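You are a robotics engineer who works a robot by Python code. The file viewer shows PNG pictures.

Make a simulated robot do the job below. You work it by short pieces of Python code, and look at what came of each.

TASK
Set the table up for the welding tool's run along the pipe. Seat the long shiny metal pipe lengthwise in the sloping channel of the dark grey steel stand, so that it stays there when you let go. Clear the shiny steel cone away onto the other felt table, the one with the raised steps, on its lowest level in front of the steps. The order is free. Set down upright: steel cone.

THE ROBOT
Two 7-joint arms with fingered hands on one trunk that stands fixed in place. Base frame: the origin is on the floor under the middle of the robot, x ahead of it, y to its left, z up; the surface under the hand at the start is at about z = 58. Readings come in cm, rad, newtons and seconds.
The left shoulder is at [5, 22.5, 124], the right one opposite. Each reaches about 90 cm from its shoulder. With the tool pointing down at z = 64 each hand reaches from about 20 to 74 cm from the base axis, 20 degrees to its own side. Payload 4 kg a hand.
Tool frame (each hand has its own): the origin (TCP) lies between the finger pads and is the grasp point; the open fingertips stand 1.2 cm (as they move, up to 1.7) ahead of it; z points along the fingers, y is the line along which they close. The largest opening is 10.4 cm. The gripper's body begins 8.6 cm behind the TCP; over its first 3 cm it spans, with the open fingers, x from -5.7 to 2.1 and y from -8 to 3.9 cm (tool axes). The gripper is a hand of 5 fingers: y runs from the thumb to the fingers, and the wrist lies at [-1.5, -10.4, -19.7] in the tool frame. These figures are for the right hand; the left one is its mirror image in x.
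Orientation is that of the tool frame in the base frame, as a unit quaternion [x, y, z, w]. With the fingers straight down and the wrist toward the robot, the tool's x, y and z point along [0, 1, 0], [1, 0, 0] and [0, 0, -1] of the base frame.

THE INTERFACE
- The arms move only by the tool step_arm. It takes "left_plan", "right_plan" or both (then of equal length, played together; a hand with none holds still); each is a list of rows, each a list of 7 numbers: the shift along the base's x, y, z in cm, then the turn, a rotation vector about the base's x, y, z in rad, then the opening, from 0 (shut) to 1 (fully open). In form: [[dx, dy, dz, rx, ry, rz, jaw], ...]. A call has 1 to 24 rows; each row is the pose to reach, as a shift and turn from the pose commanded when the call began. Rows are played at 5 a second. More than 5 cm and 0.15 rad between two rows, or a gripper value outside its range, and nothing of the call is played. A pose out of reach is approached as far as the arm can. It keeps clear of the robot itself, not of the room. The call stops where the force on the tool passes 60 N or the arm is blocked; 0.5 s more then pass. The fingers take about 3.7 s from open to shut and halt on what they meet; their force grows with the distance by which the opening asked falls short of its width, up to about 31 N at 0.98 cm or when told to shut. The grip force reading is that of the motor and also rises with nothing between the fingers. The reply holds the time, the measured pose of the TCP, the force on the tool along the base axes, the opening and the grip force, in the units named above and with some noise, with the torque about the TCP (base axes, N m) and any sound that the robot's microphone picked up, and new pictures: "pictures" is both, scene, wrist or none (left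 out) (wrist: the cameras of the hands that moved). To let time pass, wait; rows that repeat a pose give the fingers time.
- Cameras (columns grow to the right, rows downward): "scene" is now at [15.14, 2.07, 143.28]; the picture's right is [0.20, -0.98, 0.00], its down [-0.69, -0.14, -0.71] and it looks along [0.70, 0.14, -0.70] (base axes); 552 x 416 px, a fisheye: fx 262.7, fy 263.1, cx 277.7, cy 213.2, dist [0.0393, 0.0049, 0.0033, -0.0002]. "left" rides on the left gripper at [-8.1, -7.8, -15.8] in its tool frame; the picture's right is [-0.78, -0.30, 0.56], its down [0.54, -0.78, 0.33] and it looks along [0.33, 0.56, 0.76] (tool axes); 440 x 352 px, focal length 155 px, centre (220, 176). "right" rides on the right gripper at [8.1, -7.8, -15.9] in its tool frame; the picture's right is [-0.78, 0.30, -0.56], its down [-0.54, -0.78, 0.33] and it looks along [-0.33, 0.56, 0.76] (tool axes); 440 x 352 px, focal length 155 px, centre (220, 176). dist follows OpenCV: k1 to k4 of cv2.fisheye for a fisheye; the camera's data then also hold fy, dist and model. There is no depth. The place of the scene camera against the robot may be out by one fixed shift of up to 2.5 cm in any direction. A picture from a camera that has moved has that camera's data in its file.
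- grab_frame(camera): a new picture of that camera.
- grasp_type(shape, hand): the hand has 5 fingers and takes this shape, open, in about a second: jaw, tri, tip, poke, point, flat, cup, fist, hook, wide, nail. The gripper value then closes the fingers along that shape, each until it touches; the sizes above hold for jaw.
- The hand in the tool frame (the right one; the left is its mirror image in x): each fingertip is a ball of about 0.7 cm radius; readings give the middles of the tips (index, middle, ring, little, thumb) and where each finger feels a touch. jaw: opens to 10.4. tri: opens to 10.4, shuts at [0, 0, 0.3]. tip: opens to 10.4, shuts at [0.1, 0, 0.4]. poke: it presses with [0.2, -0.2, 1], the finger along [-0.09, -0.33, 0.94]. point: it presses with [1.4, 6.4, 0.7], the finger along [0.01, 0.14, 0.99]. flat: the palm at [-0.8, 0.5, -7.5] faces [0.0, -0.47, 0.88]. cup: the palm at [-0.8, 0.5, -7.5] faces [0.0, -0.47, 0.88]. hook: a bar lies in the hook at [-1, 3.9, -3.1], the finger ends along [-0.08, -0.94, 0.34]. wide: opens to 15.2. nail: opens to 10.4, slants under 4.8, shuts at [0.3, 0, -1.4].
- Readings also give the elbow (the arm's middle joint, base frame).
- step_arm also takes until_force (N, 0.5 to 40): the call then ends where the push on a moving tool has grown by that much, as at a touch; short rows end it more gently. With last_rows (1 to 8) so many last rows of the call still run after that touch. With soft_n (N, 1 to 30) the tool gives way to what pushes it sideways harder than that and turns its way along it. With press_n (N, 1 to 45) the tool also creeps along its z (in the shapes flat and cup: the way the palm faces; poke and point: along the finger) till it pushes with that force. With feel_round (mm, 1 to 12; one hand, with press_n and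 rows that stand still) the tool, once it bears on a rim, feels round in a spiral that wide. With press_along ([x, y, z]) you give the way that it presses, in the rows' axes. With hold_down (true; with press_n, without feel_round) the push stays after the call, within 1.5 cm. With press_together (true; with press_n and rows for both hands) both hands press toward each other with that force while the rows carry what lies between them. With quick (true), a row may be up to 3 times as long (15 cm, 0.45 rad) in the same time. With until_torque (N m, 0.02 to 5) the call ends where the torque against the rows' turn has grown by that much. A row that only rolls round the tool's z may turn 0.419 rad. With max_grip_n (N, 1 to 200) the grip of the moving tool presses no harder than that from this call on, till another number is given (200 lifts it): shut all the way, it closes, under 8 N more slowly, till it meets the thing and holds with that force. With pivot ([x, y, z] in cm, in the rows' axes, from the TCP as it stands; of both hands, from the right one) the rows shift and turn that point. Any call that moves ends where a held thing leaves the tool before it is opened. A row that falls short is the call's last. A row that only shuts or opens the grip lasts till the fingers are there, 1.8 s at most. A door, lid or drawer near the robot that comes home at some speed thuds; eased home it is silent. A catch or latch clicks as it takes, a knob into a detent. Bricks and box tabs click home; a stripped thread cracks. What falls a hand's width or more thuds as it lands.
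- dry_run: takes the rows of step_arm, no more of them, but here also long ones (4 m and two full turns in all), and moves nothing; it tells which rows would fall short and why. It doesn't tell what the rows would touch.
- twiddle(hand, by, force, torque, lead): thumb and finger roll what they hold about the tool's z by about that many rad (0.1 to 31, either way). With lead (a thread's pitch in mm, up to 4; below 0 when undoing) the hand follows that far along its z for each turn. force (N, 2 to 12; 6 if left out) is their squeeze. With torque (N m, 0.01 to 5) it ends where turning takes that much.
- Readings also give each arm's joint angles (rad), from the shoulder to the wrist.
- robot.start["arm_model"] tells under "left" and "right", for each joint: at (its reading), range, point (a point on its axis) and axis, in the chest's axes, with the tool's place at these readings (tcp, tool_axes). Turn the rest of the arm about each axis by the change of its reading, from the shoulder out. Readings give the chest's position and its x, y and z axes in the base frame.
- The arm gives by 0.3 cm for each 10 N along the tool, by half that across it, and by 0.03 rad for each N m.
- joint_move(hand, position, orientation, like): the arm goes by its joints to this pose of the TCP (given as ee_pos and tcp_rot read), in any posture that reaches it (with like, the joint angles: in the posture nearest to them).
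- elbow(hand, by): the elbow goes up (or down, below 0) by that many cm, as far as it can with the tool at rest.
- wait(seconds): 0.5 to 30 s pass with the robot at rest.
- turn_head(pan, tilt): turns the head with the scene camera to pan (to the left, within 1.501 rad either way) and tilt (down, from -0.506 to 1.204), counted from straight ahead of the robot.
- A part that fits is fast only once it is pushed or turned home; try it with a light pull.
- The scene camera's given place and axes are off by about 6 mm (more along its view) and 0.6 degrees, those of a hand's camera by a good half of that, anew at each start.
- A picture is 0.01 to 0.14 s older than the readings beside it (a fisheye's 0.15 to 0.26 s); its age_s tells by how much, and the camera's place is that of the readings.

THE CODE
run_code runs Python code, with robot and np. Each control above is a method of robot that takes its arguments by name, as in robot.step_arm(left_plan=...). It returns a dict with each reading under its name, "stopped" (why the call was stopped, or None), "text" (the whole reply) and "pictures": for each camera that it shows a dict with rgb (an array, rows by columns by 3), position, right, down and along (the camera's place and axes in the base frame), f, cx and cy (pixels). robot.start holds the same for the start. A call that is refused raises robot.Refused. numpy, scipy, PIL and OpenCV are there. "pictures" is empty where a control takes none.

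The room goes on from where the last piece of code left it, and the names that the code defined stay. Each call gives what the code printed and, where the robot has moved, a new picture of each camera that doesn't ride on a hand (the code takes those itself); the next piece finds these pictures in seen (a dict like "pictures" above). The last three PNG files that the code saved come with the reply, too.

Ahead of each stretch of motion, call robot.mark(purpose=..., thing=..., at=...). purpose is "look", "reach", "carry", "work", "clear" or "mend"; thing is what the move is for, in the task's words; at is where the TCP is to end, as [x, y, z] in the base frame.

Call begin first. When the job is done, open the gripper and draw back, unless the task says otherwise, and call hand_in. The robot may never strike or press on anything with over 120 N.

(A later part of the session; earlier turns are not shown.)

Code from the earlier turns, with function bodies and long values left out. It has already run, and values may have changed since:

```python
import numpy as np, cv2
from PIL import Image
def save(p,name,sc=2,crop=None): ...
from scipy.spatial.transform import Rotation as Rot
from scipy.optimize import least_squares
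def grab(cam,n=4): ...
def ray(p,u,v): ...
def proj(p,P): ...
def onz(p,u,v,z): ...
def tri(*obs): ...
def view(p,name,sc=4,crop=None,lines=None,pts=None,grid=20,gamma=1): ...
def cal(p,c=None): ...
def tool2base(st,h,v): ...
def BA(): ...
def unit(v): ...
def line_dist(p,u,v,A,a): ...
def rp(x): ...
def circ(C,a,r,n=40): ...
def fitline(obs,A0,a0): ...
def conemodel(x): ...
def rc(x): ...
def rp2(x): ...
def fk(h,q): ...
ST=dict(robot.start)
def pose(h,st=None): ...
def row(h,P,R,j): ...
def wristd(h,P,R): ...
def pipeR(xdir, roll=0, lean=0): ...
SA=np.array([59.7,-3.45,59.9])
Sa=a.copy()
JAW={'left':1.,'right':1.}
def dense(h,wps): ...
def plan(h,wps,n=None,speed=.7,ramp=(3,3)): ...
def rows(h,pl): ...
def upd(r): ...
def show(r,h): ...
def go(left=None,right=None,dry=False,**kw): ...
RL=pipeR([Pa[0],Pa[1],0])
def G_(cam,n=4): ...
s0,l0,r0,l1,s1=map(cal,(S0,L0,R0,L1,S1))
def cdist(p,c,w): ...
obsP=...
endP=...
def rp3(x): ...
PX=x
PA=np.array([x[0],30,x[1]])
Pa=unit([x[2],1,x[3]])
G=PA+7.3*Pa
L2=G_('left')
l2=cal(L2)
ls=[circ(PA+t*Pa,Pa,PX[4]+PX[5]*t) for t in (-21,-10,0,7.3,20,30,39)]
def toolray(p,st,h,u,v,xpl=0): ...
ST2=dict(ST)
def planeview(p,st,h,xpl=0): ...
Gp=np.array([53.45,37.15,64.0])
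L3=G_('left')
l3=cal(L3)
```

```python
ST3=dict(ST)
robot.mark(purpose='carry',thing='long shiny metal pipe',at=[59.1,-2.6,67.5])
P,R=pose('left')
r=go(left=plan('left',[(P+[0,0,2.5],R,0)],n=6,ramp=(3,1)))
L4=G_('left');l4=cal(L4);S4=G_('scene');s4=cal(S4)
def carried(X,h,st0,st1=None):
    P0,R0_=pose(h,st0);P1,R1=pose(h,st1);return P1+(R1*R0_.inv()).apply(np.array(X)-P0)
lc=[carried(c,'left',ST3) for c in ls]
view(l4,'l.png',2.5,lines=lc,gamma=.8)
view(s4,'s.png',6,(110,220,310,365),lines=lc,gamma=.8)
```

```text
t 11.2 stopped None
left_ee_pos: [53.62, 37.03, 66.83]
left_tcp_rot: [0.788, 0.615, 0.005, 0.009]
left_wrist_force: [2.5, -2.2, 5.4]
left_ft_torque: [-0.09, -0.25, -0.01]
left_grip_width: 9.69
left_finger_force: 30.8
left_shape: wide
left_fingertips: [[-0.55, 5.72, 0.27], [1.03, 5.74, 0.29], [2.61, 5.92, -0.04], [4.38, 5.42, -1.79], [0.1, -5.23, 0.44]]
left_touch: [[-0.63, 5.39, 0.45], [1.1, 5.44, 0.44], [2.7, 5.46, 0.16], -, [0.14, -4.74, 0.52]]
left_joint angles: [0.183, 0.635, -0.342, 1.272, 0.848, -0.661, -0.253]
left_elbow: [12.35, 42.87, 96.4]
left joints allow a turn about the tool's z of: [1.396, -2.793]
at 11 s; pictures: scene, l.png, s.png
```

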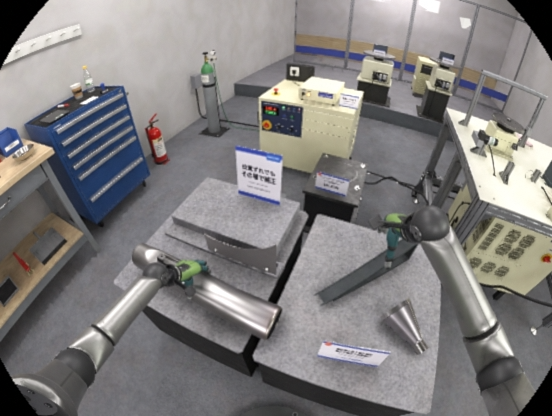

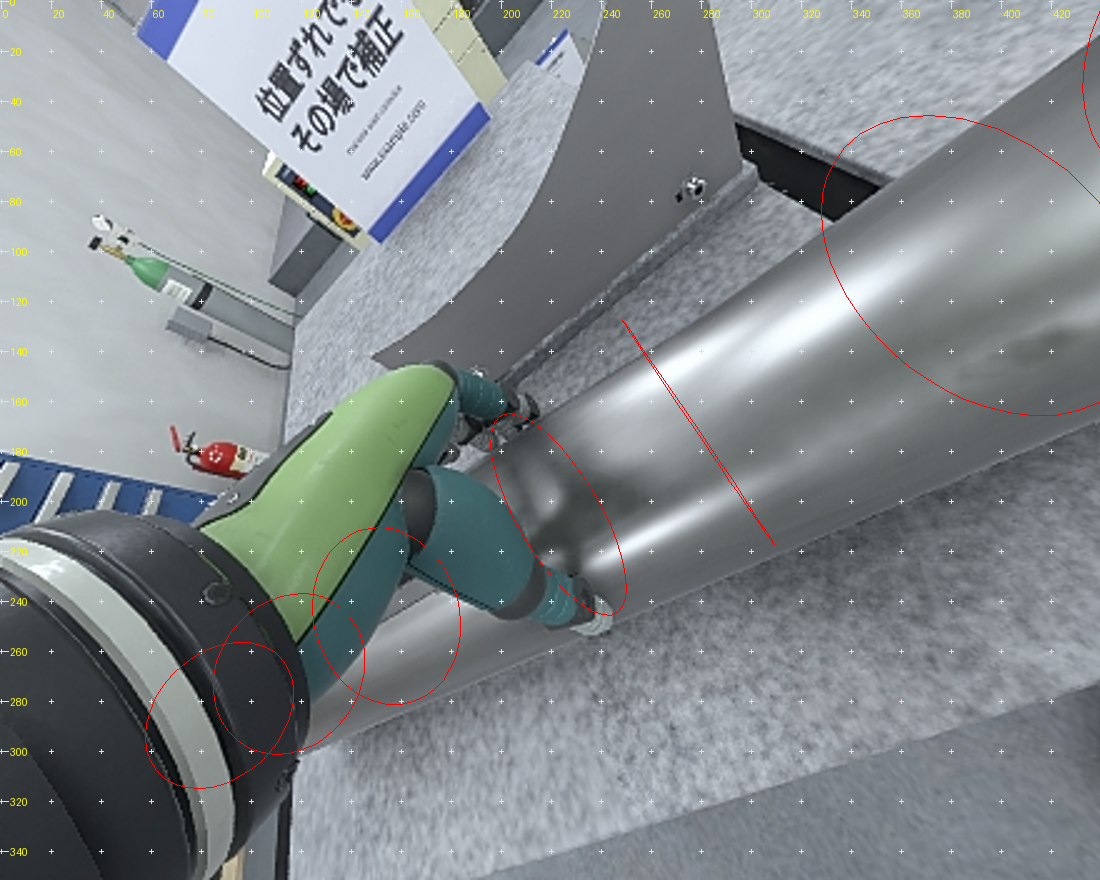

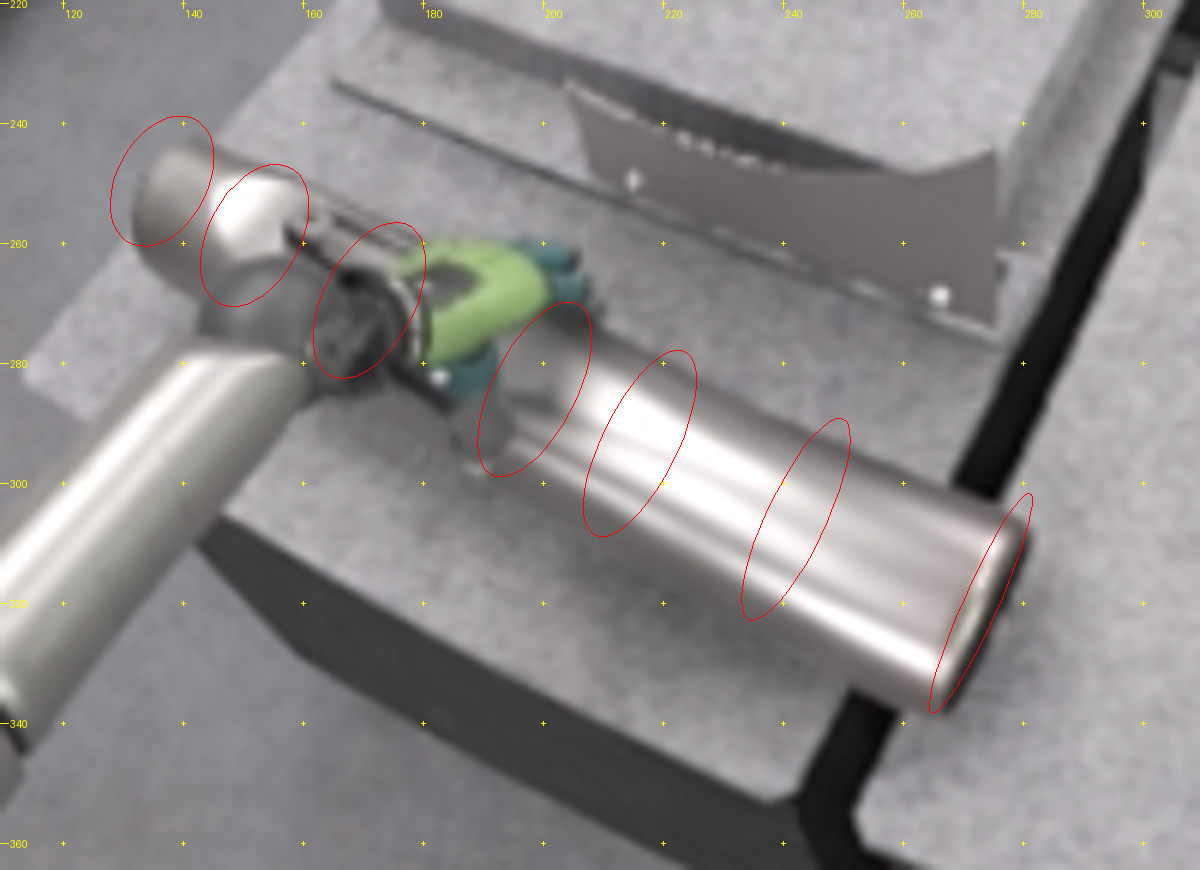

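```python
def rimR(a,gam,dl,lam):
    # a: outward axis at that end; thumb outside, fingers in the bore
    a=unit(a);u=unit(np.array([0,0,1.])-a*a[2]);n=np.cross(u,a)
    g=np.radians(gam);e=u*np.cos(g)-n*np.sin(g)
    R=Rot.from_matrix(np.stack([np.cross(e,a),-e,-a],1))*Rot.from_rotvec([0,np.radians(lam),0])*Rot.from_rotvec([-np.radians(dl),0,0])
    return R,e,np.cross(e,a)
E0=np.array([47.1,9.6,63.8]);a0=unit([-.238,-.971,0])
for gam,dl,lam in ((15,15,15),(20,20,15),(25,20,10),(30,20,20),(0,20,20)):
    R,e,xx=rimR(a0,gam,dl,lam);P=E0+6*e-2.2*a0+1.0*xx
    out=[]
    for t in (6,10,14):
        a1=unit([.62,-.78,.07]);R1,e1,x1=rimR(a1,gam,dl,lam);P1=SA+t*Sa+[0,0,5.6]+6*e1-2.2*a1+x1
        out.append(wristd('right',P1,R1).round(1))
        if t==10: txt=robot.dry_run(right_plan=[row('right',P+6*a0+[0,0,7],R,.6),row('right',P,R,.6),row('right',P1+[0,0,3],R1,.6),row('right',P1,R1,.6)])['text'].split('\n')[0]
    print(gam,dl,lam,P,P+R.apply([-1.5,-10.4,-19.7]),out,txt)
```

```text
15 15 15 [47.05 11.88 69.85] [34.26 -0.83 83.01] [np.float64(68.9), np.float64(70.8), np.float64(72.8)] right hand would fall short: row 3, 4 (row 3: the arm is stretched; short by 1.1 cm and 0.035 rad; no clear posture reaches the last pose from here; it does with the tool turned by [-0.192, -0.192, -0.436] rad about the base axes)
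20 20 15 [46.54 12.   69.78] [32.86  0.88 83.48] [np.float64(66.9), np.float64(68.7), np.float64(70.7)] right hand would fall short: row 4 (row 4: the arm is stretched; short by 0.6 cm and 0.0 rad; no clear posture reaches the last pose from here; it does with the tool turned by [-0.157, -0.192, -0.454] rad about the base axes)
25 20 10 [46.04 12.12 69.66] [32.23  0.61 82.9 ] [np.float64(67.1), np.float64(68.9), np.float64(70.9)] right hand would fall short: row 4 (row 4: the arm is stretched; short by 1.1 cm and 0.0 rad; no clear posture reaches the last pose from here; it does with the tool turned by [-0.105, -0.192, -0.471] rad about the base axes)
30 20 20 [45.55 12.24 69.5 ] [28.82  2.4  80.53] [np.float64(65.8), np.float64(67.6), np.float64(69.6)] every row is in reach
0 20 20 [48.59 11.5  69.8 ] [39.03 -0.1  86.31] [np.float64(69.3), np.float64(71.0), np.float64(72.9)] right hand would fall short: row 3, 4 (row 3: the arm is stretched; short by 1.5 cm and 0.052 rad; no clear posture reaches the last pose from here; it does with the tool turned by [0.087, -0.192, -0.471] rad about the base axes)
at 11 s; pictures: scene
```

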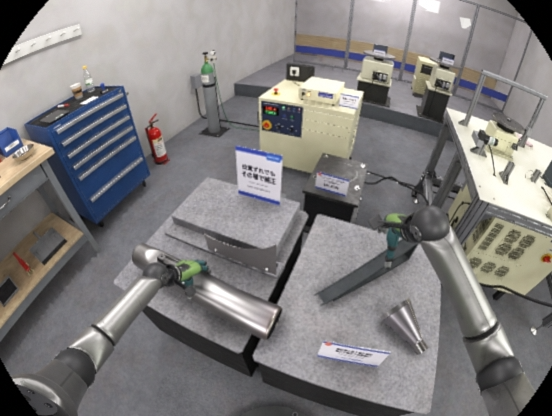

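```python
view(s4,'s.png',14,(105,230,190,300),gamma=.8,grid=10)
# table height from felt texture: plane sweep between left-camera pictures
def sweep(pa,pb,c,half=3.,zs=np.arange(55,62,.1)):
    g=np.arange(-half,half,.12);X,Y=np.meshgrid(g+c[0],g+c[1]);out=[]
    def smp(p,z):
        q=proj(p,np.stack([X.ravel(),Y.ravel(),X.ravel()*0+z],1)).astype(np.float32)
        im=cv2.remap(p['rgb'].mean(2).astype(np.float32),q[:,0].reshape(X.shape),q[:,1].reshape(X.shape),cv2.INTER_CUBIC)
        im=cv2.GaussianBlur(im,(0,0),2)-cv2.GaussianBlur(im,(0,0),9);return im
    for z in zs:
        A_,B_=smp(pa,z),smp(pb,z);m=cv2.matchTemplate(A_,B_[1:-1,1:-1],cv2.TM_CCOEFF_NORMED);out.append(m.mean())
    i=np.argmax(out);return round(float(zs[i]),1),round(float(out[i]),2)
for c in [(42,26),(43.5,33),(45,40),(47,48),(49,57),(51,66),(60,22),(63,32)]:
    print(c,sweep(l0,l1,c,2.5),sweep(l1,l2,c,2.5),sweep(l0,l2,c,2.5),sweep(l1,l4,c,2.5))
for c in [(70,0),(58,3),(52,-3),(80,-10)]: print(c,sweep(l0,r0,c),sweep(l0,l1,c))
```

```text
(42, 26) (58.4, 0.87) (55.0, 0.37) (57.7, 0.25) (56.3, 0.87)
(43.5, 33) (58.4, 0.87) (60.0, 0.87) (57.5, 0.8) (60.1, 0.93)
(45, 40) (58.5, 0.9) (58.0, 0.75) (57.1, 0.87) (58.9, 0.93)
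(47, 48) (57.9, 0.55) (57.8, 0.49) (57.7, 0.79) (57.8, 0.59)
(49, 57) (58.4, 0.86) (58.1, 0.75) (57.9, 0.78) (58.4, 0.92)
(51, 66) (58.0, 0.87) (57.8, 0.6) (57.7, 0.65) (58.3, 0.92)
(60, 22) (59.0, 0.27) (58.0, 0.17) (55.0, 0.25) (55.0, 0.21)
(63, 32) (58.8, 0.38) (59.1, 0.42) (59.0, 0.36) (61.3, 0.08)
(70, 0) (58.0, 0.91) (58.2, 0.93)
(58, 3) (58.0, 0.89) (58.3, 0.8)
(52, -3) (57.8, 0.15) (55.4, 0.04)
(80, -10) (58.0, 0.92) (58.2, 0.94)
at 11 s; pictures: s.png
```

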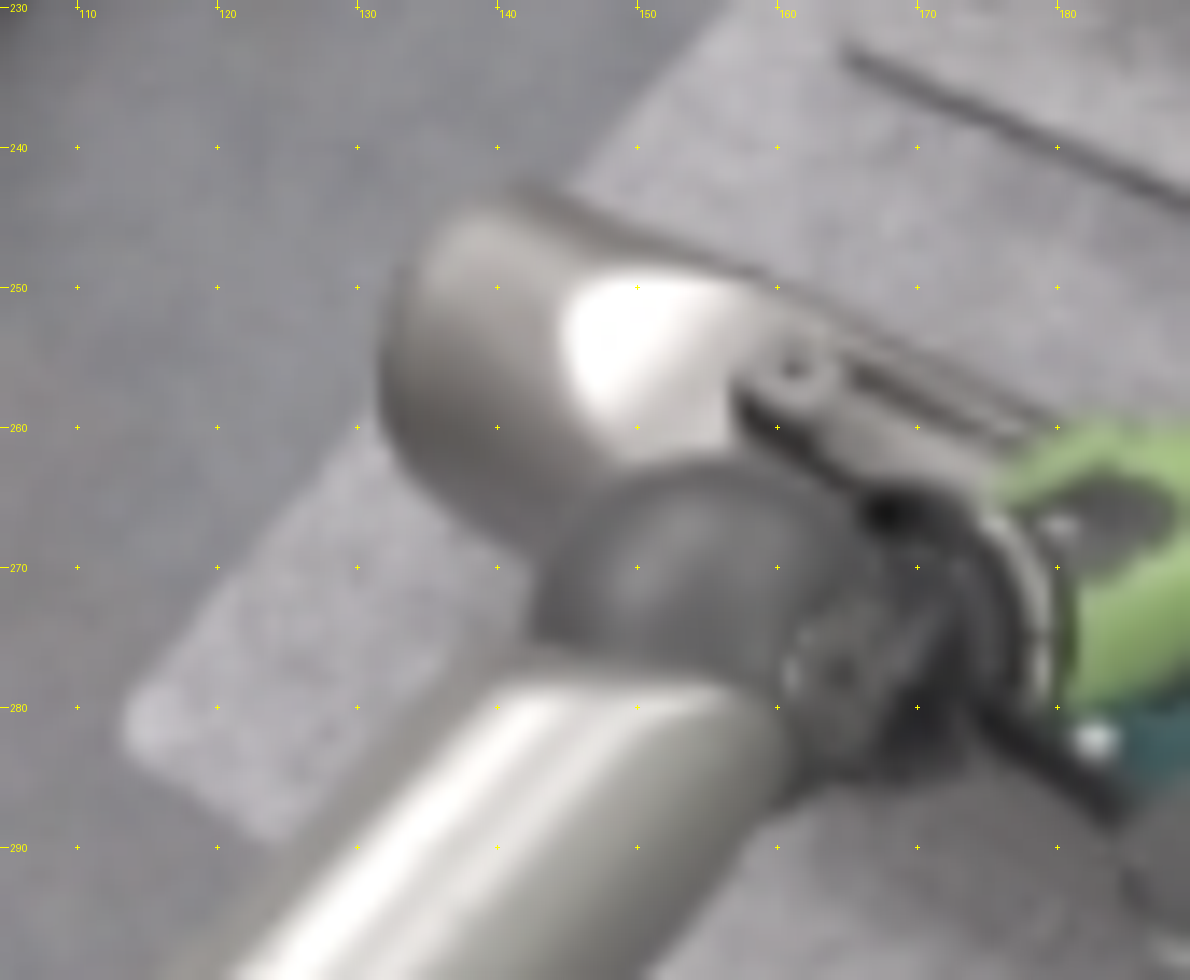

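```python
ZT=58.0
obsP+= [(l2,u,v) for u,v in [(245,120),(300,76.5),(397,1),(240,250),(310,219),(430,170),(130,296),(190,271)]]
obs4=[(s4,146,243.6),(s4,140,268.3),(s4,268,300.5),(s4,251.5,334),(s4,240,289.5),(l4,262,137),(l4,332,87.5),(l4,438,14.5),(l4,250,245),(l4,312,219),(l4,438,167.5),(l4,125,298),(l4,200,267)]
end4=[(s4,131.4,255),(s4,133,262.5),(s4,133.2,248.5),(s4,137,244.2)]
def rp4(x):
    A=np.array([x[0],30,ZT+x[2]]);a=unit([x[1],1,x[3]]);A2=A+[x[5],0,0];a2=unit([x[1]+x[6],1,x[3]]);r=[]
    for ob,en,AA,aa in((obsP,endP,A,a),(obs4,end4,A2,a2)):
        for p,u,v in ob:
            d,t=line_dist(p,u,v,AA,aa);r.append(abs(d)-x[2]-x[3]*t)
        c=circ(AA+x[4]*aa,aa,x[2]+x[3]*x[4],200);r+=[cdist(p,c,(u,v))*.35 for p,u,v in en]
    return np.array(r)
s=least_squares(rp4,[51.8,.245,5.8,-.02,40,.5,0]);print(s.x.round(3).tolist());print(s.fun)
x=s.x;PA=np.array([x[0]+x[5],30,ZT+x[2]]);Pa=unit([x[1]+x[6],1,x[3]]);PR=lambda t:x_[2]+x_[3]*t;x_=x.copy()
ls=[circ(PA+t*Pa,Pa,PR(t)) for t in (-21,-10,0,7.3,20,30,x[4])]
view(s4,'s.png',6,(110,220,310,365),lines=ls,gamma=.8)
view(l4,'l.png',2.5,lines=ls,gamma=.8)
```

```text
[51.741, 0.252, 5.612, -0.018, 40.304, 0.225, 0.012]
[ 0.13  0.46  0.71  0.68 -0.18 -0.08  0.1   0.03 -0.16 -0.19 -0.23 -0.31  0.05  0.03  0.24  0.17 -0.05 -0.07 -0.   -0.03  0.18  0.05  0.09 -0.06 -0.18 -0.32
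 -0.56  0.44  0.33  0.45  0.38  0.42  0.07  0.12  0.15  0.07  0.22  0.61  0.33  0.14  0.45 -0.17  0.23  0.32 -0.05 -0.03 -0.04 -0.21 -0.52 -0.17 -0.18 -0.1
 -0.04 -0.03  0.34  0.07  0.16  0.12]
at 11 s; pictures: s.png, l.png
```

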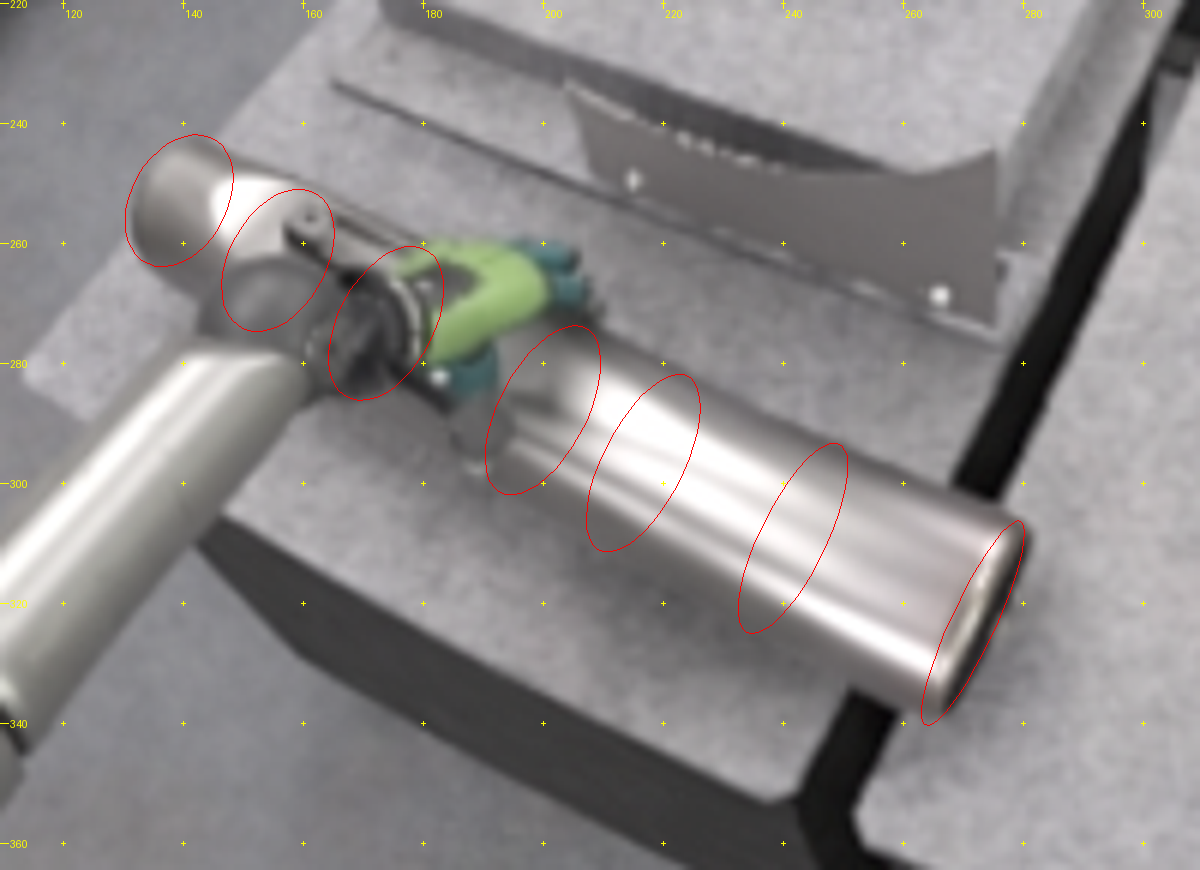

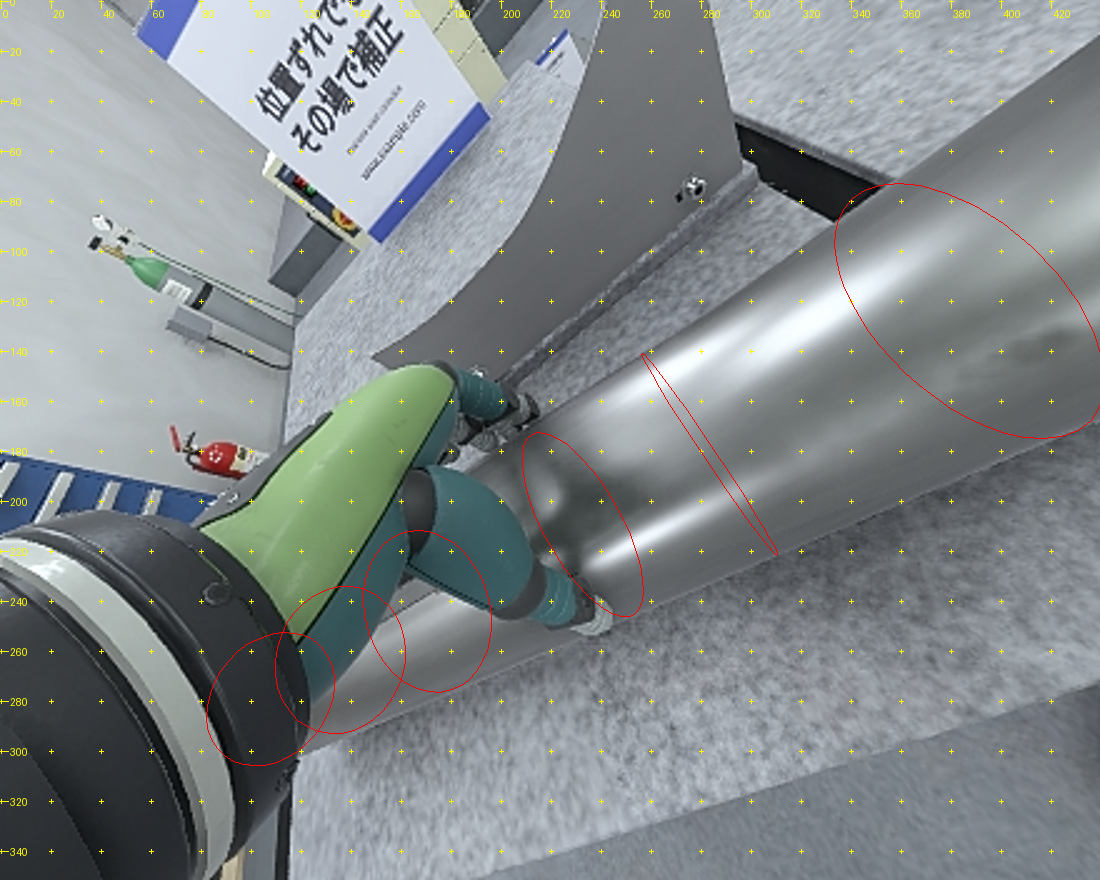

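```python
RL=pipeR([Pa[0],Pa[1],0]);G=PA+22*Pa;G[0]-=.1;print(G,wristd('left',np.array([G[0],G[1],63.6]),RL))
P,R=pose('left')
pl=[(P,R,.8),(P,R,.92)];JAW['left']=.92
pl+=plan('left',[([G[0]-.5,G[1]-2,67],RL,1),([G[0],G[1],65.6],RL,1)],speed=.55)
robot.mark(purpose='mend',thing='long shiny metal pipe',at=[float(G[0]),float(G[1]),63.7])
if go(left=pl+[(np.array([G[0],G[1],63.4]),RL,1)],dry=True):
    go(left=pl)
    r=go(left=plan('left',[([G[0],G[1],63.6],RL,1)],n=5,ramp=(0,1)),until_force=3)
L5=G_('left');l5=cal(L5);S5=G_('scene');s5=cal(S5)
view(l5,'l.png',2.5,lines=ls,gamma=.8)
view(s5,'s.png',6,(110,220,310,365),lines=ls,gamma=.8)
```

```text
[57.47 51.27 63.23] 67.59044179555195
12 every row is in reach
t 15.8 stopped None
left_ee_pos: [57.15, 51.45, 65.29]
left_tcp_rot: [0.792, 0.61, -0.007, -0.005]
left_wrist_force: [-0.6, 0.4, 0.7]
left_ft_torque: [0.01, -0.02, -0.01]
left_grip_width: 15.16
left_finger_force: 0.0
left_shape: wide
left_fingertips: [[-0.56, 8.29, -1.43], [1.06, 8.33, -1.29], [2.82, 8.43, -1.7], [4.55, 7.78, -3.77], [0.0, -8.24, -1.45]]
left_joint angles: [0.543, 0.613, -0.284, 0.541, 1.347, -0.726, -1.054]
left_elbow: [21.64, 42.33, 100.19]
left joints allow a turn about the tool's z of: [0.175, -0.175]
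t 17.7 stopped stopped in row 5 (left hand): the force on the tool changed by as much as was asked; the commanded pose now lies on the row's line, as far along as the tool got
left_ee_pos: [57.65, 51.25, 63.69]
left_tcp_rot: [0.793, 0.609, 0.003, 0.0]
left_wrist_force: [0.7, 0.7, 3.3]
left_ft_torque: [0.07, -0.06, -0.04]
left_grip_width: 15.16
left_finger_force: 0.0
left_shape: wide
left_fingertips: [[-0.56, 8.29, -1.43], [1.06, 8.33, -1.29], [2.76, 8.4, -1.73], [4.55, 7.78, -3.77], [0.0, -8.24, -1.45]]
left_touch: [-, -, [2.9, 4.9, -6.11], -, -]
left_joint angles: [0.611, 0.56, -0.243, 0.374, 1.401, -0.693, -1.234]
left_elbow: [23.82, 40.54, 100.55]
left joints allow a turn about the tool's z of: [0.0, 0.0]
stopped in row 5 (left hand): the force on the tool changed by as much as was asked; the commanded pose now lies on the row's line, as far along as the tool got
at 18 s; pictures: scene, l.png, s.png
```

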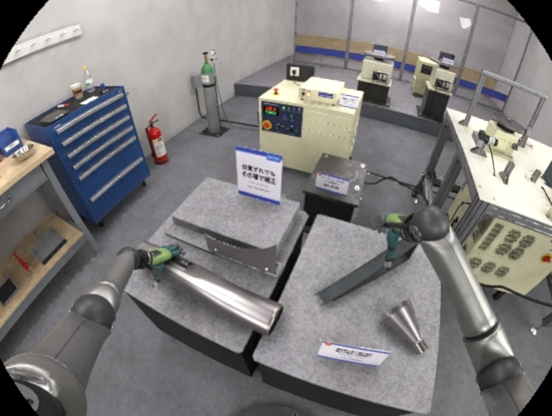

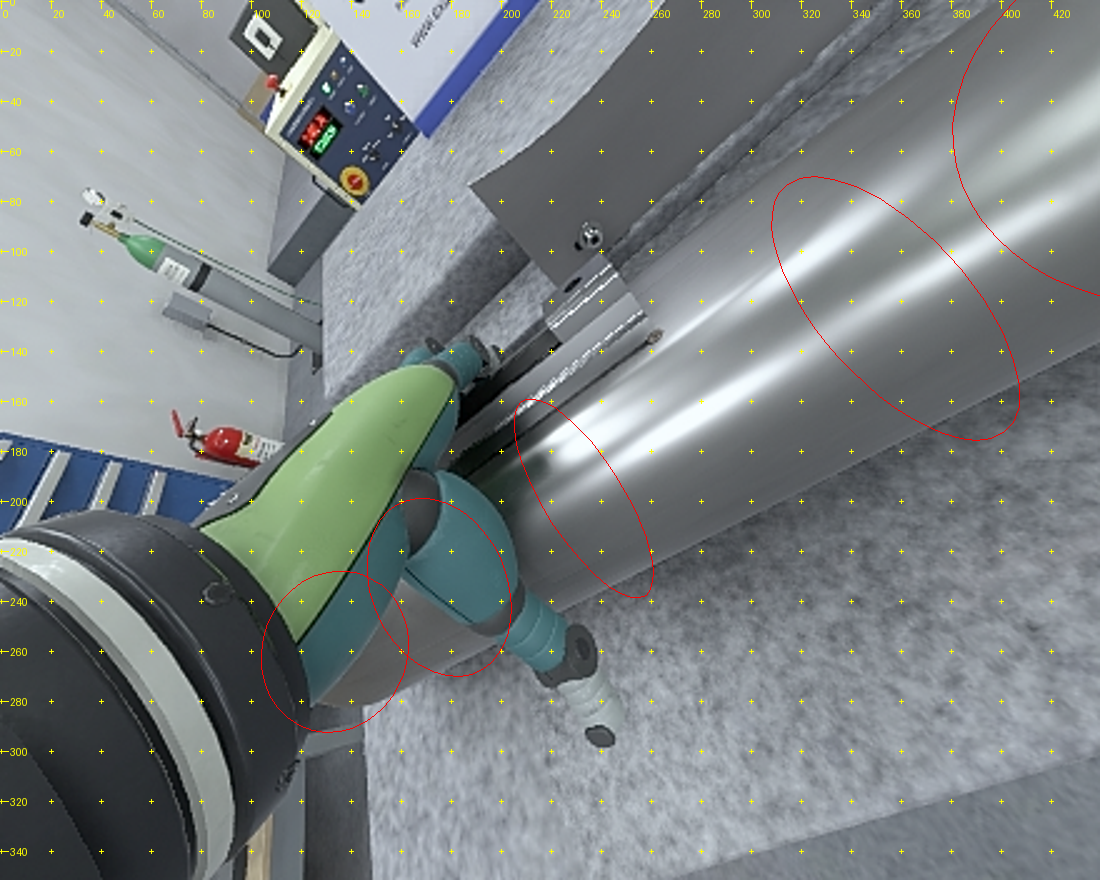

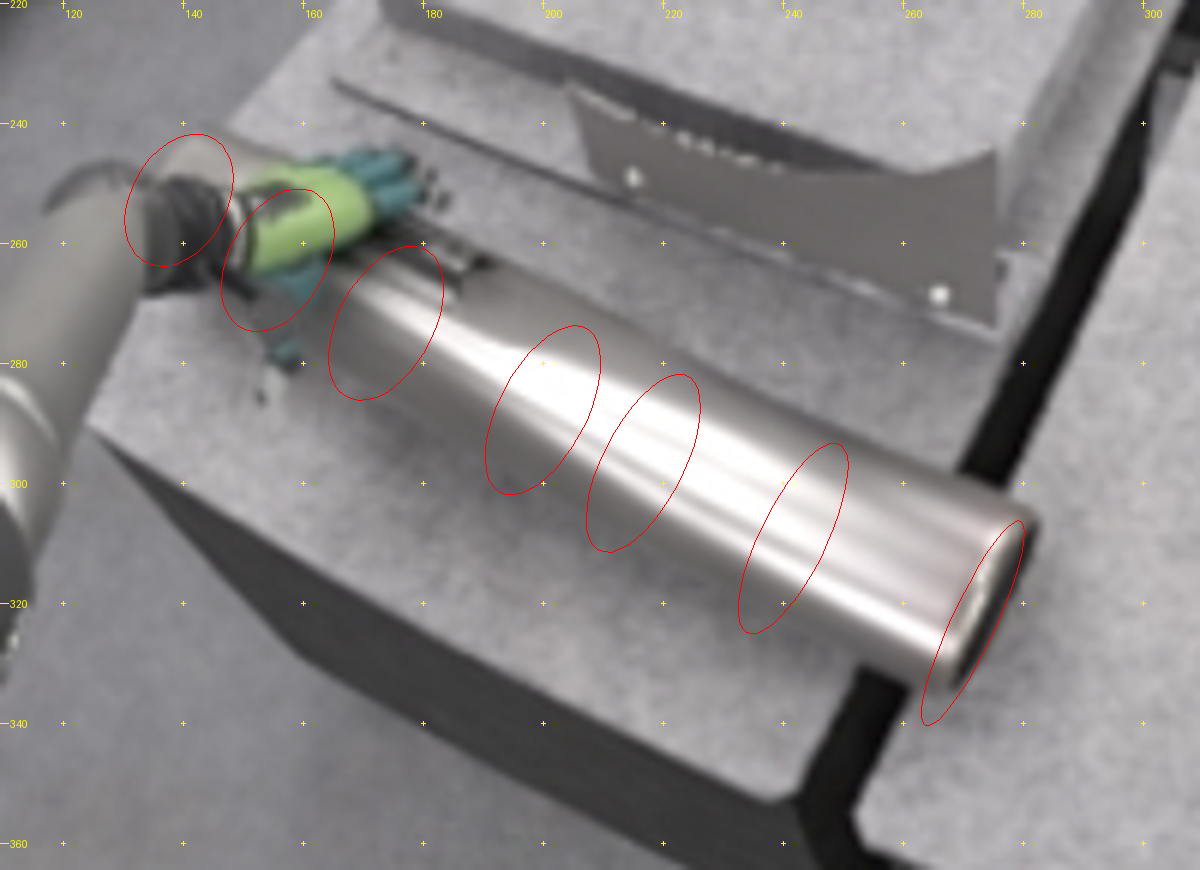

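```python
L6=G_('left');l6=cal(L6);S6=G_('scene');s6=cal(S6);R6=G_('right');r6=cal(R6)
print(np.abs(L6['rgb'].astype(int)-L5['rgb']).mean())
view(l6,'l.png',6,(170,60,340,200),gamma=.7,grid=10)
view(s6,'s.png',12,(150,235,240,310),gamma=.7,grid=10)
view(r6,'r.png',10,(0,170,60,240),gamma=.6,grid=10)
X,e=tri((l6,228.5,113),(s6,183,260.5));print(X,e)
X,e=tri((l6,261.5,134),(s6,184.8,269.5));print(X,e)
print(tool2base(ST,'left',[2.9,4.9,-6.11]))
```

```text
2.5434099517906334
[58.7 43.8 71. ] [[-2.9, -0.5], [0.3, 0.6]]
[56.8 43.1 68.4] [[-2.7, -1.2], [0.1, 0.7]]
[63.1  52.77 69.83]
at 18 s; pictures: l.png, s.png, r.png
```

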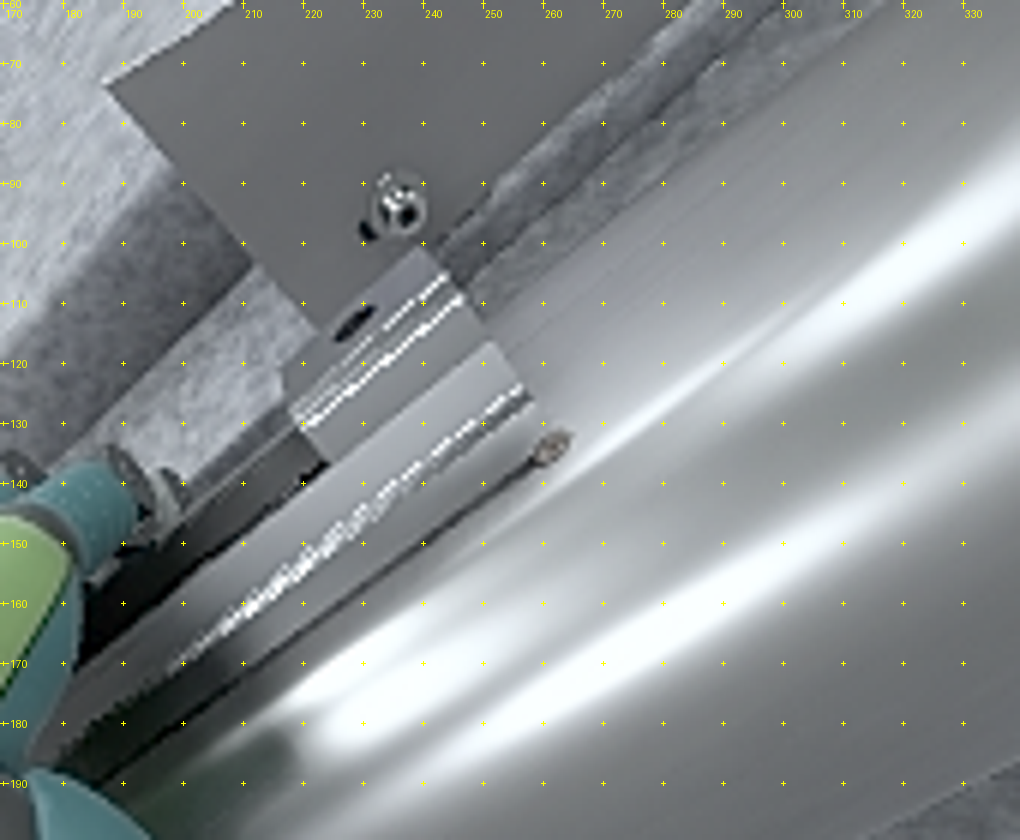

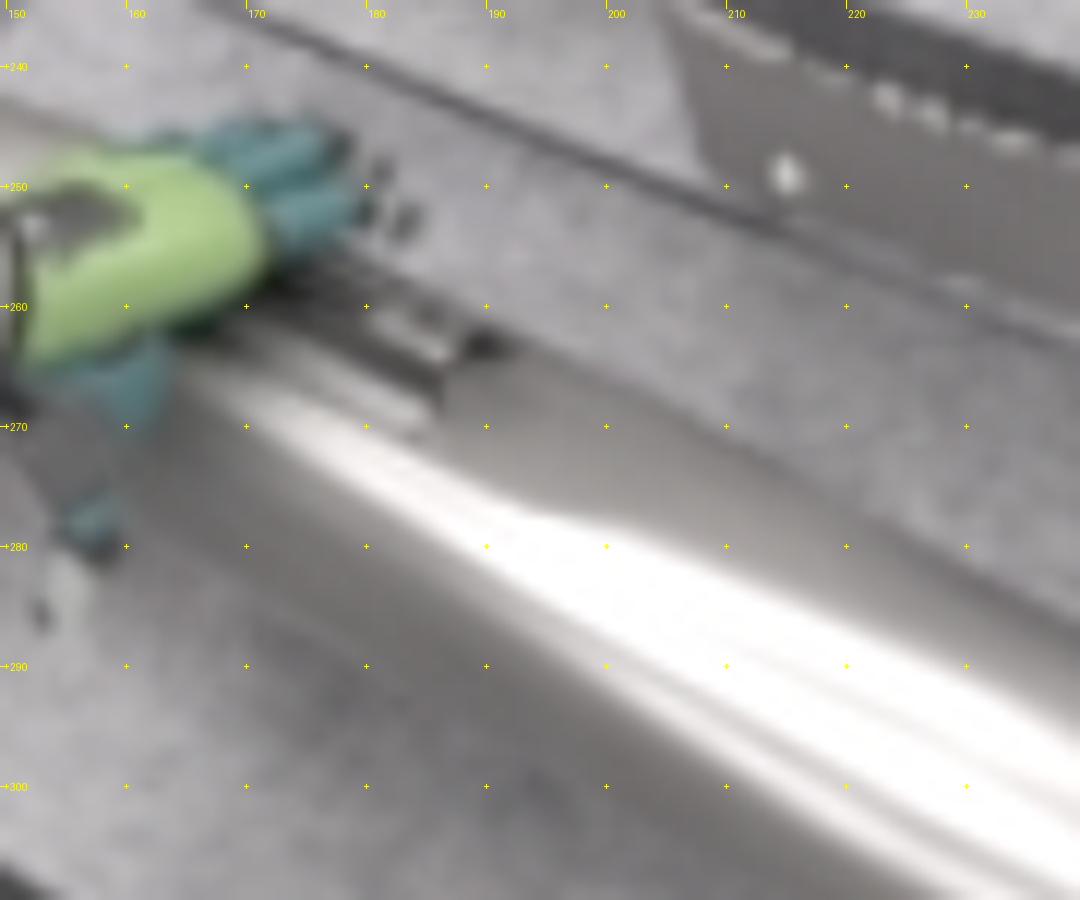

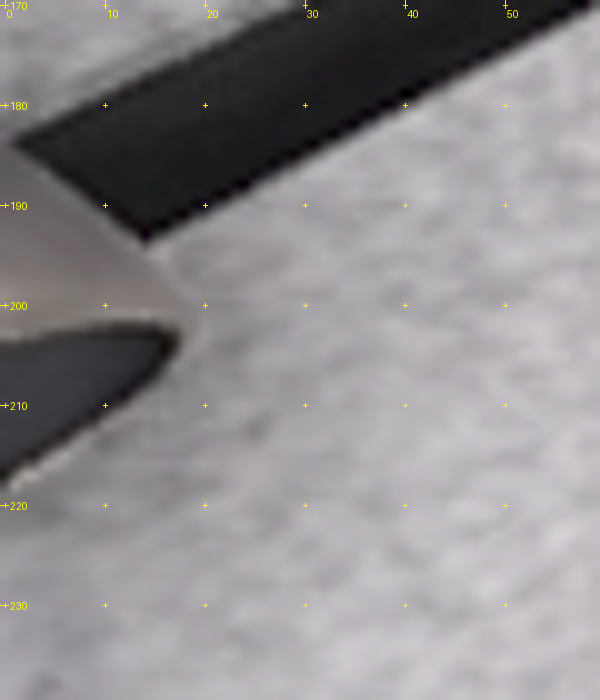

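```python
P,R=pose('left');P=P+R.apply([0,-.3,-.1])
robot.mark(purpose='mend',thing='long shiny metal pipe',at=P.tolist())
r=go(left=[(P,RL,j) for j in (.96,.92,.88,.84,.80,.77)])
L7=G_('left');l7=cal(L7);S7=G_('scene');s7=cal(S7)
view(l7,'l.png',2.5,lines=ls,gamma=.8)
view(s7,'s.png',6,(110,220,310,365),lines=ls,gamma=.8)
```

```text
t 22.5 stopped None
left_ee_pos: [57.28, 51.47, 63.79]
left_tcp_rot: [0.791, 0.611, 0.002, -0.003]
left_wrist_force: [-0.3, -0.1, 3.3]
left_mean force: [1.42, -0.45, 3.94]
left_ft_torque: [0.05, -0.08, -0.09]
left_grip_width: 12.29
left_finger_force: 5.6
left_shape: wide
left_fingertips: [[-0.56, 6.37, -0.03], [1.14, 6.81, -0.2], [2.75, 7.75, -1.17], [4.37, 6.04, -2.12], [-0.01, -6.48, -0.23]]
left_touch: [-, -, -, [4.42, 4.24, -3.58], [-0.12, -4.65, -3.27]]
left_joint angles: [0.579, 0.574, -0.25, 0.426, 1.388, -0.695, -1.183]
left_elbow: [22.89, 41.22, 100.47]
left joints allow a turn about the tool's z of: [0.0, -0.175]
at 22 s; pictures: scene, l.png, s.png
```

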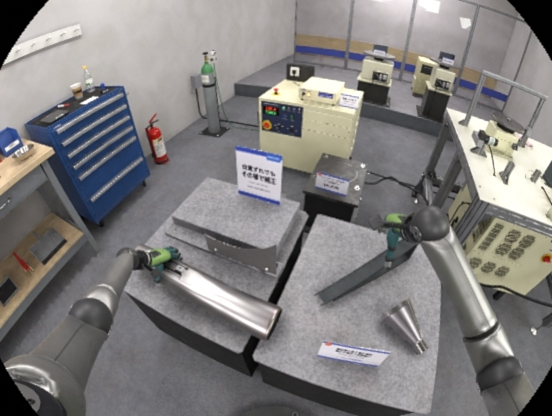

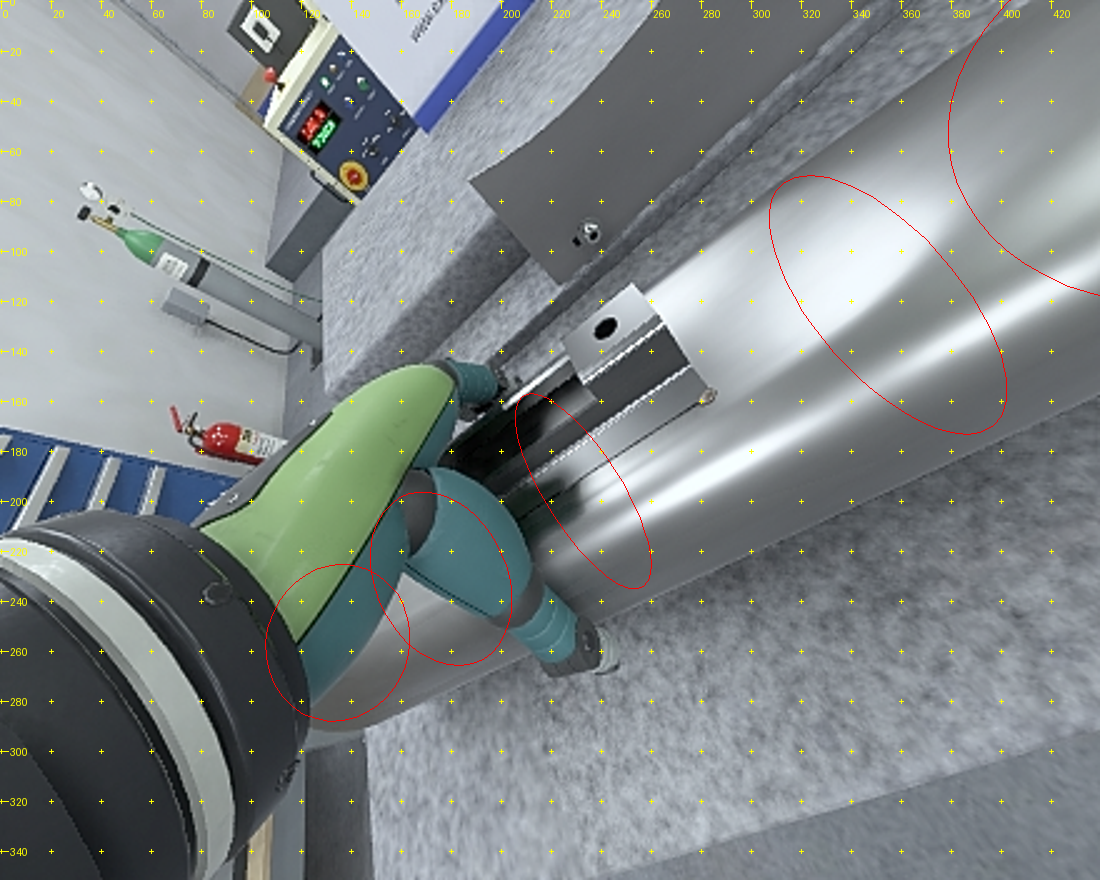

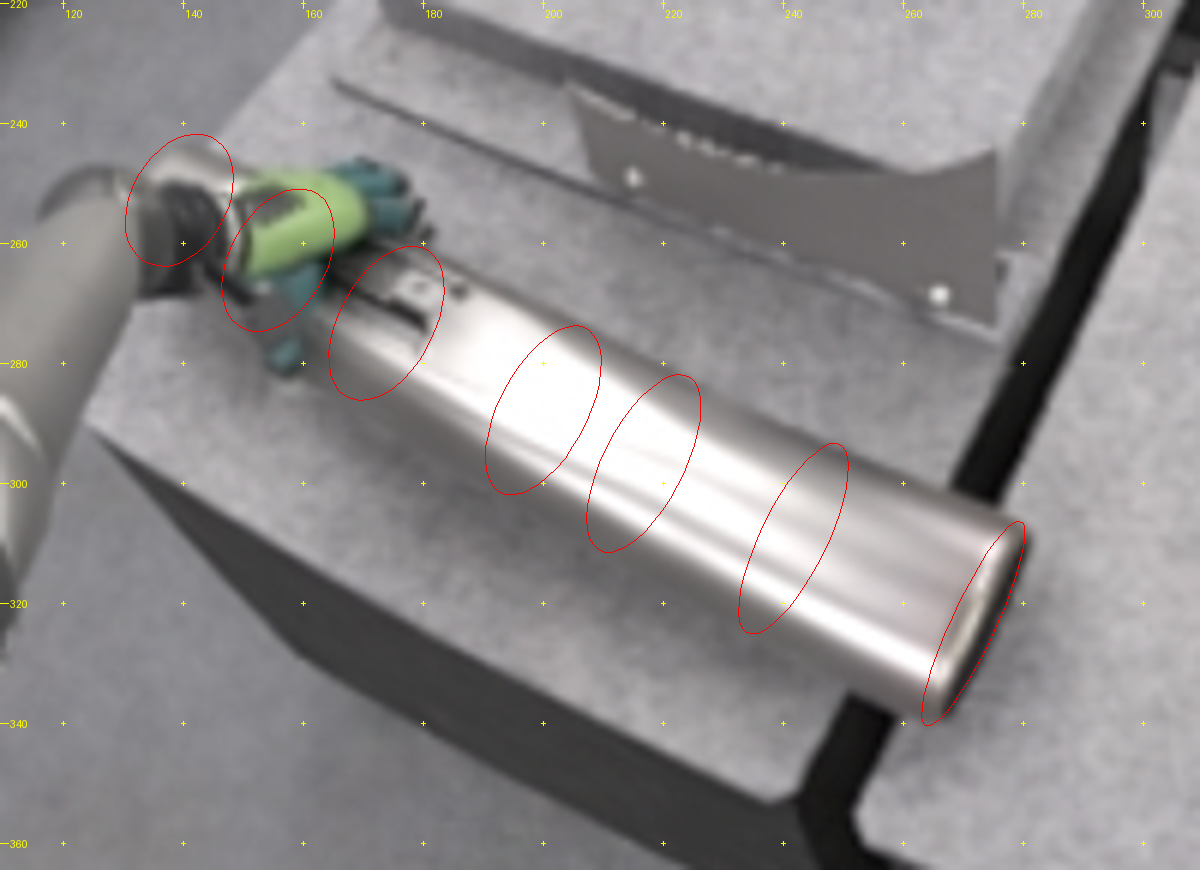

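```python
def brief(r,h):
    print(r['t'],r['stopped'],r[h+'_ee_pos'],'F',r[h+'_wrist_force'],r.get(h+'_mean force'),'T',r[h+'_ft_torque'],'w',r[h+'_grip_width'],r[h+'_finger_force'],r.get(h+'_touch'))
P,R=pose('left');P=P+R.apply([0,-.2,-.4])
robot.mark(purpose='mend',thing='long shiny metal pipe',at=(P+[0,0,1]).tolist())
r=go(left=[(P,RL,.76),(P,RL,0)])
for i in range(3):
    r=upd(robot.step_arm(left_plan=[[0,0,.15,0,0,0,0],[0,0,.3,0,0,0,0]]));brief(r,'left')
L8=G_('left');l8=cal(L8)
view(l8,'l.png',2.5,lines=ls,gamma=.8)
```

```text
t 23.4 stopped None
left_ee_pos: [56.93, 51.32, 64.03]
left_tcp_rot: [0.792, 0.61, -0.004, 0.001]
left_wrist_force: [-2.0, 1.1, 0.3]
left_ft_torque: [0.0, -0.04, -0.01]
left_grip_width: 11.79
left_finger_force: 5.2
left_shape: wide
left_fingertips: [[-0.6, 6.3, -0.01], [1.08, 6.61, 0.05], [2.75, 7.75, -1.17], [4.14, 5.65, -1.91], [0.12, -6.35, -0.09]]
left_touch: [-, -, -, [4.48, 3.7, -3.74], [-0.13, -4.71, -3.25]]
left_joint angles: [0.56, 0.588, -0.251, 0.464, 1.382, -0.71, -1.152]
left_elbow: [22.12, 41.63, 100.01]
left joints allow a turn about the tool's z of: [0.0, -0.175]
24.1 stopped in row 2 (left hand): the held thing left the tool; the commanded pose is now the measured one [56.81, 51.37, 64.36] F [-2.3, 0.5, 0.2] None T [0.02, 0.01, 0.01] w 11.69 9.8 [[-0.62, 5.07, -1.62], None, None, None, [-0.04, -5.39, -0.26]]
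25.0 None [56.81, 51.47, 64.56] F [-2.5, 1.5, -0.5] None T [0.0, 0.04, 0.09] w 10.77 16.8 [[-0.7, 5.03, -1.29], [0.98, 5.23, 0.29], None, None, [0.03, -5.28, -0.13]]
25.9 None [56.82, 51.35, 64.93] F [-1.3, 1.9, -2.1] None T [-0.06, 0.0, 0.07] w 10.55 23.9 [[-0.66, 5.0, -1.55], [1.07, 5.16, 0.43], None, None, [-0.09, -5.14, -0.62]]
at 26 s; pictures: scene, l.png
```

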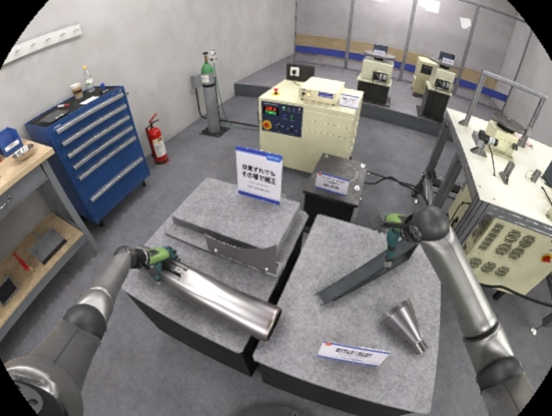

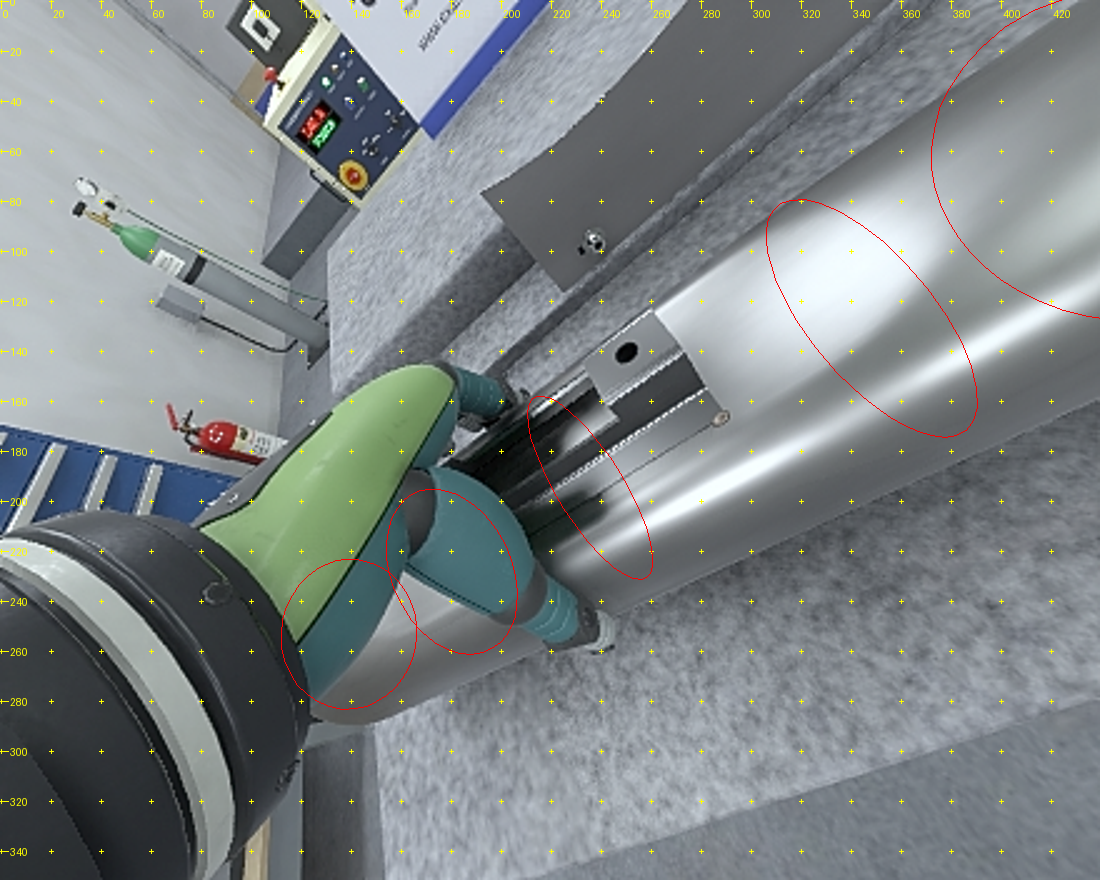

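```python
print(r['text'])
S8=G_('scene',8);s8=cal(S8)
def darkc(p,u,v,w=7):
    im=p['rgb'].mean(2)[int(v)-w:int(v)+w+1,int(u)-w:int(u)+w+1];m=np.clip((im.min()+np.median(im))/2-im,0,None)
    Y,X=np.mgrid[:2*w+1,:2*w+1];return (m*X).sum()/m.sum()+int(u)-w,(m*Y).sum()/m.sum()+int(v)-w
for l,s_,uv,uv2 in((l7,s7,(242,130),(180,267)),(l8,s8,(250,140),(178,268))):
    a_=darkc(l,*uv,6);b_=darkc(s_,*uv2,2);print(a_,b_,tri((l,*a_),(s_,*b_)))
print(darkc(s0,178,268,2))
ims=[np.array(Image.fromarray(p['rgb'][230:350,120:300]).resize((720,480),Image.BICUBIC)) for p in (s0,s4,s7,s8)]
Image.fromarray(np.vstack([np.hstack(ims[:2]),np.hstack(ims[2:])])).save('s.png')
```

```text
t: 25.9
left_ee_pos: [56.82, 51.35, 64.93]
left_tcp_rot: [0.791, 0.611, -0.005, 0.001]
left_wrist_force: [-1.3, 1.9, -2.1]
left_ft_torque: [-0.06, 0.0, 0.07]
left_grip_width: 10.55
left_finger_force: 23.9
left_shape: wide
left_fingertips: [[-0.61, 5.97, 0.18], [1.19, 5.73, 0.34], [2.68, 7.22, -0.83], [4.26, 5.85, -2.04], [0.09, -5.68, 0.17]]
left_touch: [[-0.66, 5.0, -1.55], [1.07, 5.16, 0.43], -, -, [-0.09, -5.14, -0.62]]
left_joint angles: [0.527, 0.609, -0.264, 0.543, 1.36, -0.717, -1.077]
left_elbow: [21.31, 42.15, 100.01]
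right_ee_pos: [61.4, -17.63, 92.09]
right_tcp_rot: [0.687, 0.727, 0.0, 0.0]
right_wrist_force: [0.6, -0.2, 0.2]
right_ft_torque: [0.01, -0.03, 0.0]
right_grip_width: 10.37
right_finger_force: 0.1
right_shape: jaw
right_fingertips: [[0.6, 5.8, 0.28], [-1.11, 5.9, 0.43], [-2.84, 5.89, 0.02], [-4.29, 5.7, -1.83], [-0.03, -5.94, 0.23]]
right_joint angles: [0.667, 0.482, -0.611, 1.709, 0.435, -1.428, 0.557]
right_elbow: [25.53, -37.78, 100.01]
left joints allow a turn about the tool's z of: [0.175, -0.175]
chest position: [0.06, 0.18, 124.06]
chest axes: [[1.0, 0.0, 0.0], [0.0, 1.0, -0.0002], [0.0, 0.0002, 1.0]]
head pan, tilt: [0.201, 0.78]
(np.float64(241.79795512124502), np.float64(131.0358306188925)) (np.float64(180.8961038961039), np.float64(265.26233766233764)) (array([57.1, 44.2, 70. ]), [[-3.6, -1.4], [0.2, 0.9]])
(np.float64(250.2927805839596), np.float64(140.61451275101638)) (np.float64(178.2575976845152), np.float64(266.35021707670046)) (array([55.8, 44.5, 70.7]), [[-5.2, -2.7], [0.1, 1.4]])
(np.float64(178.5268292682927), np.float64(267.30243902439025))
at 26 s; pictures: s.png
```

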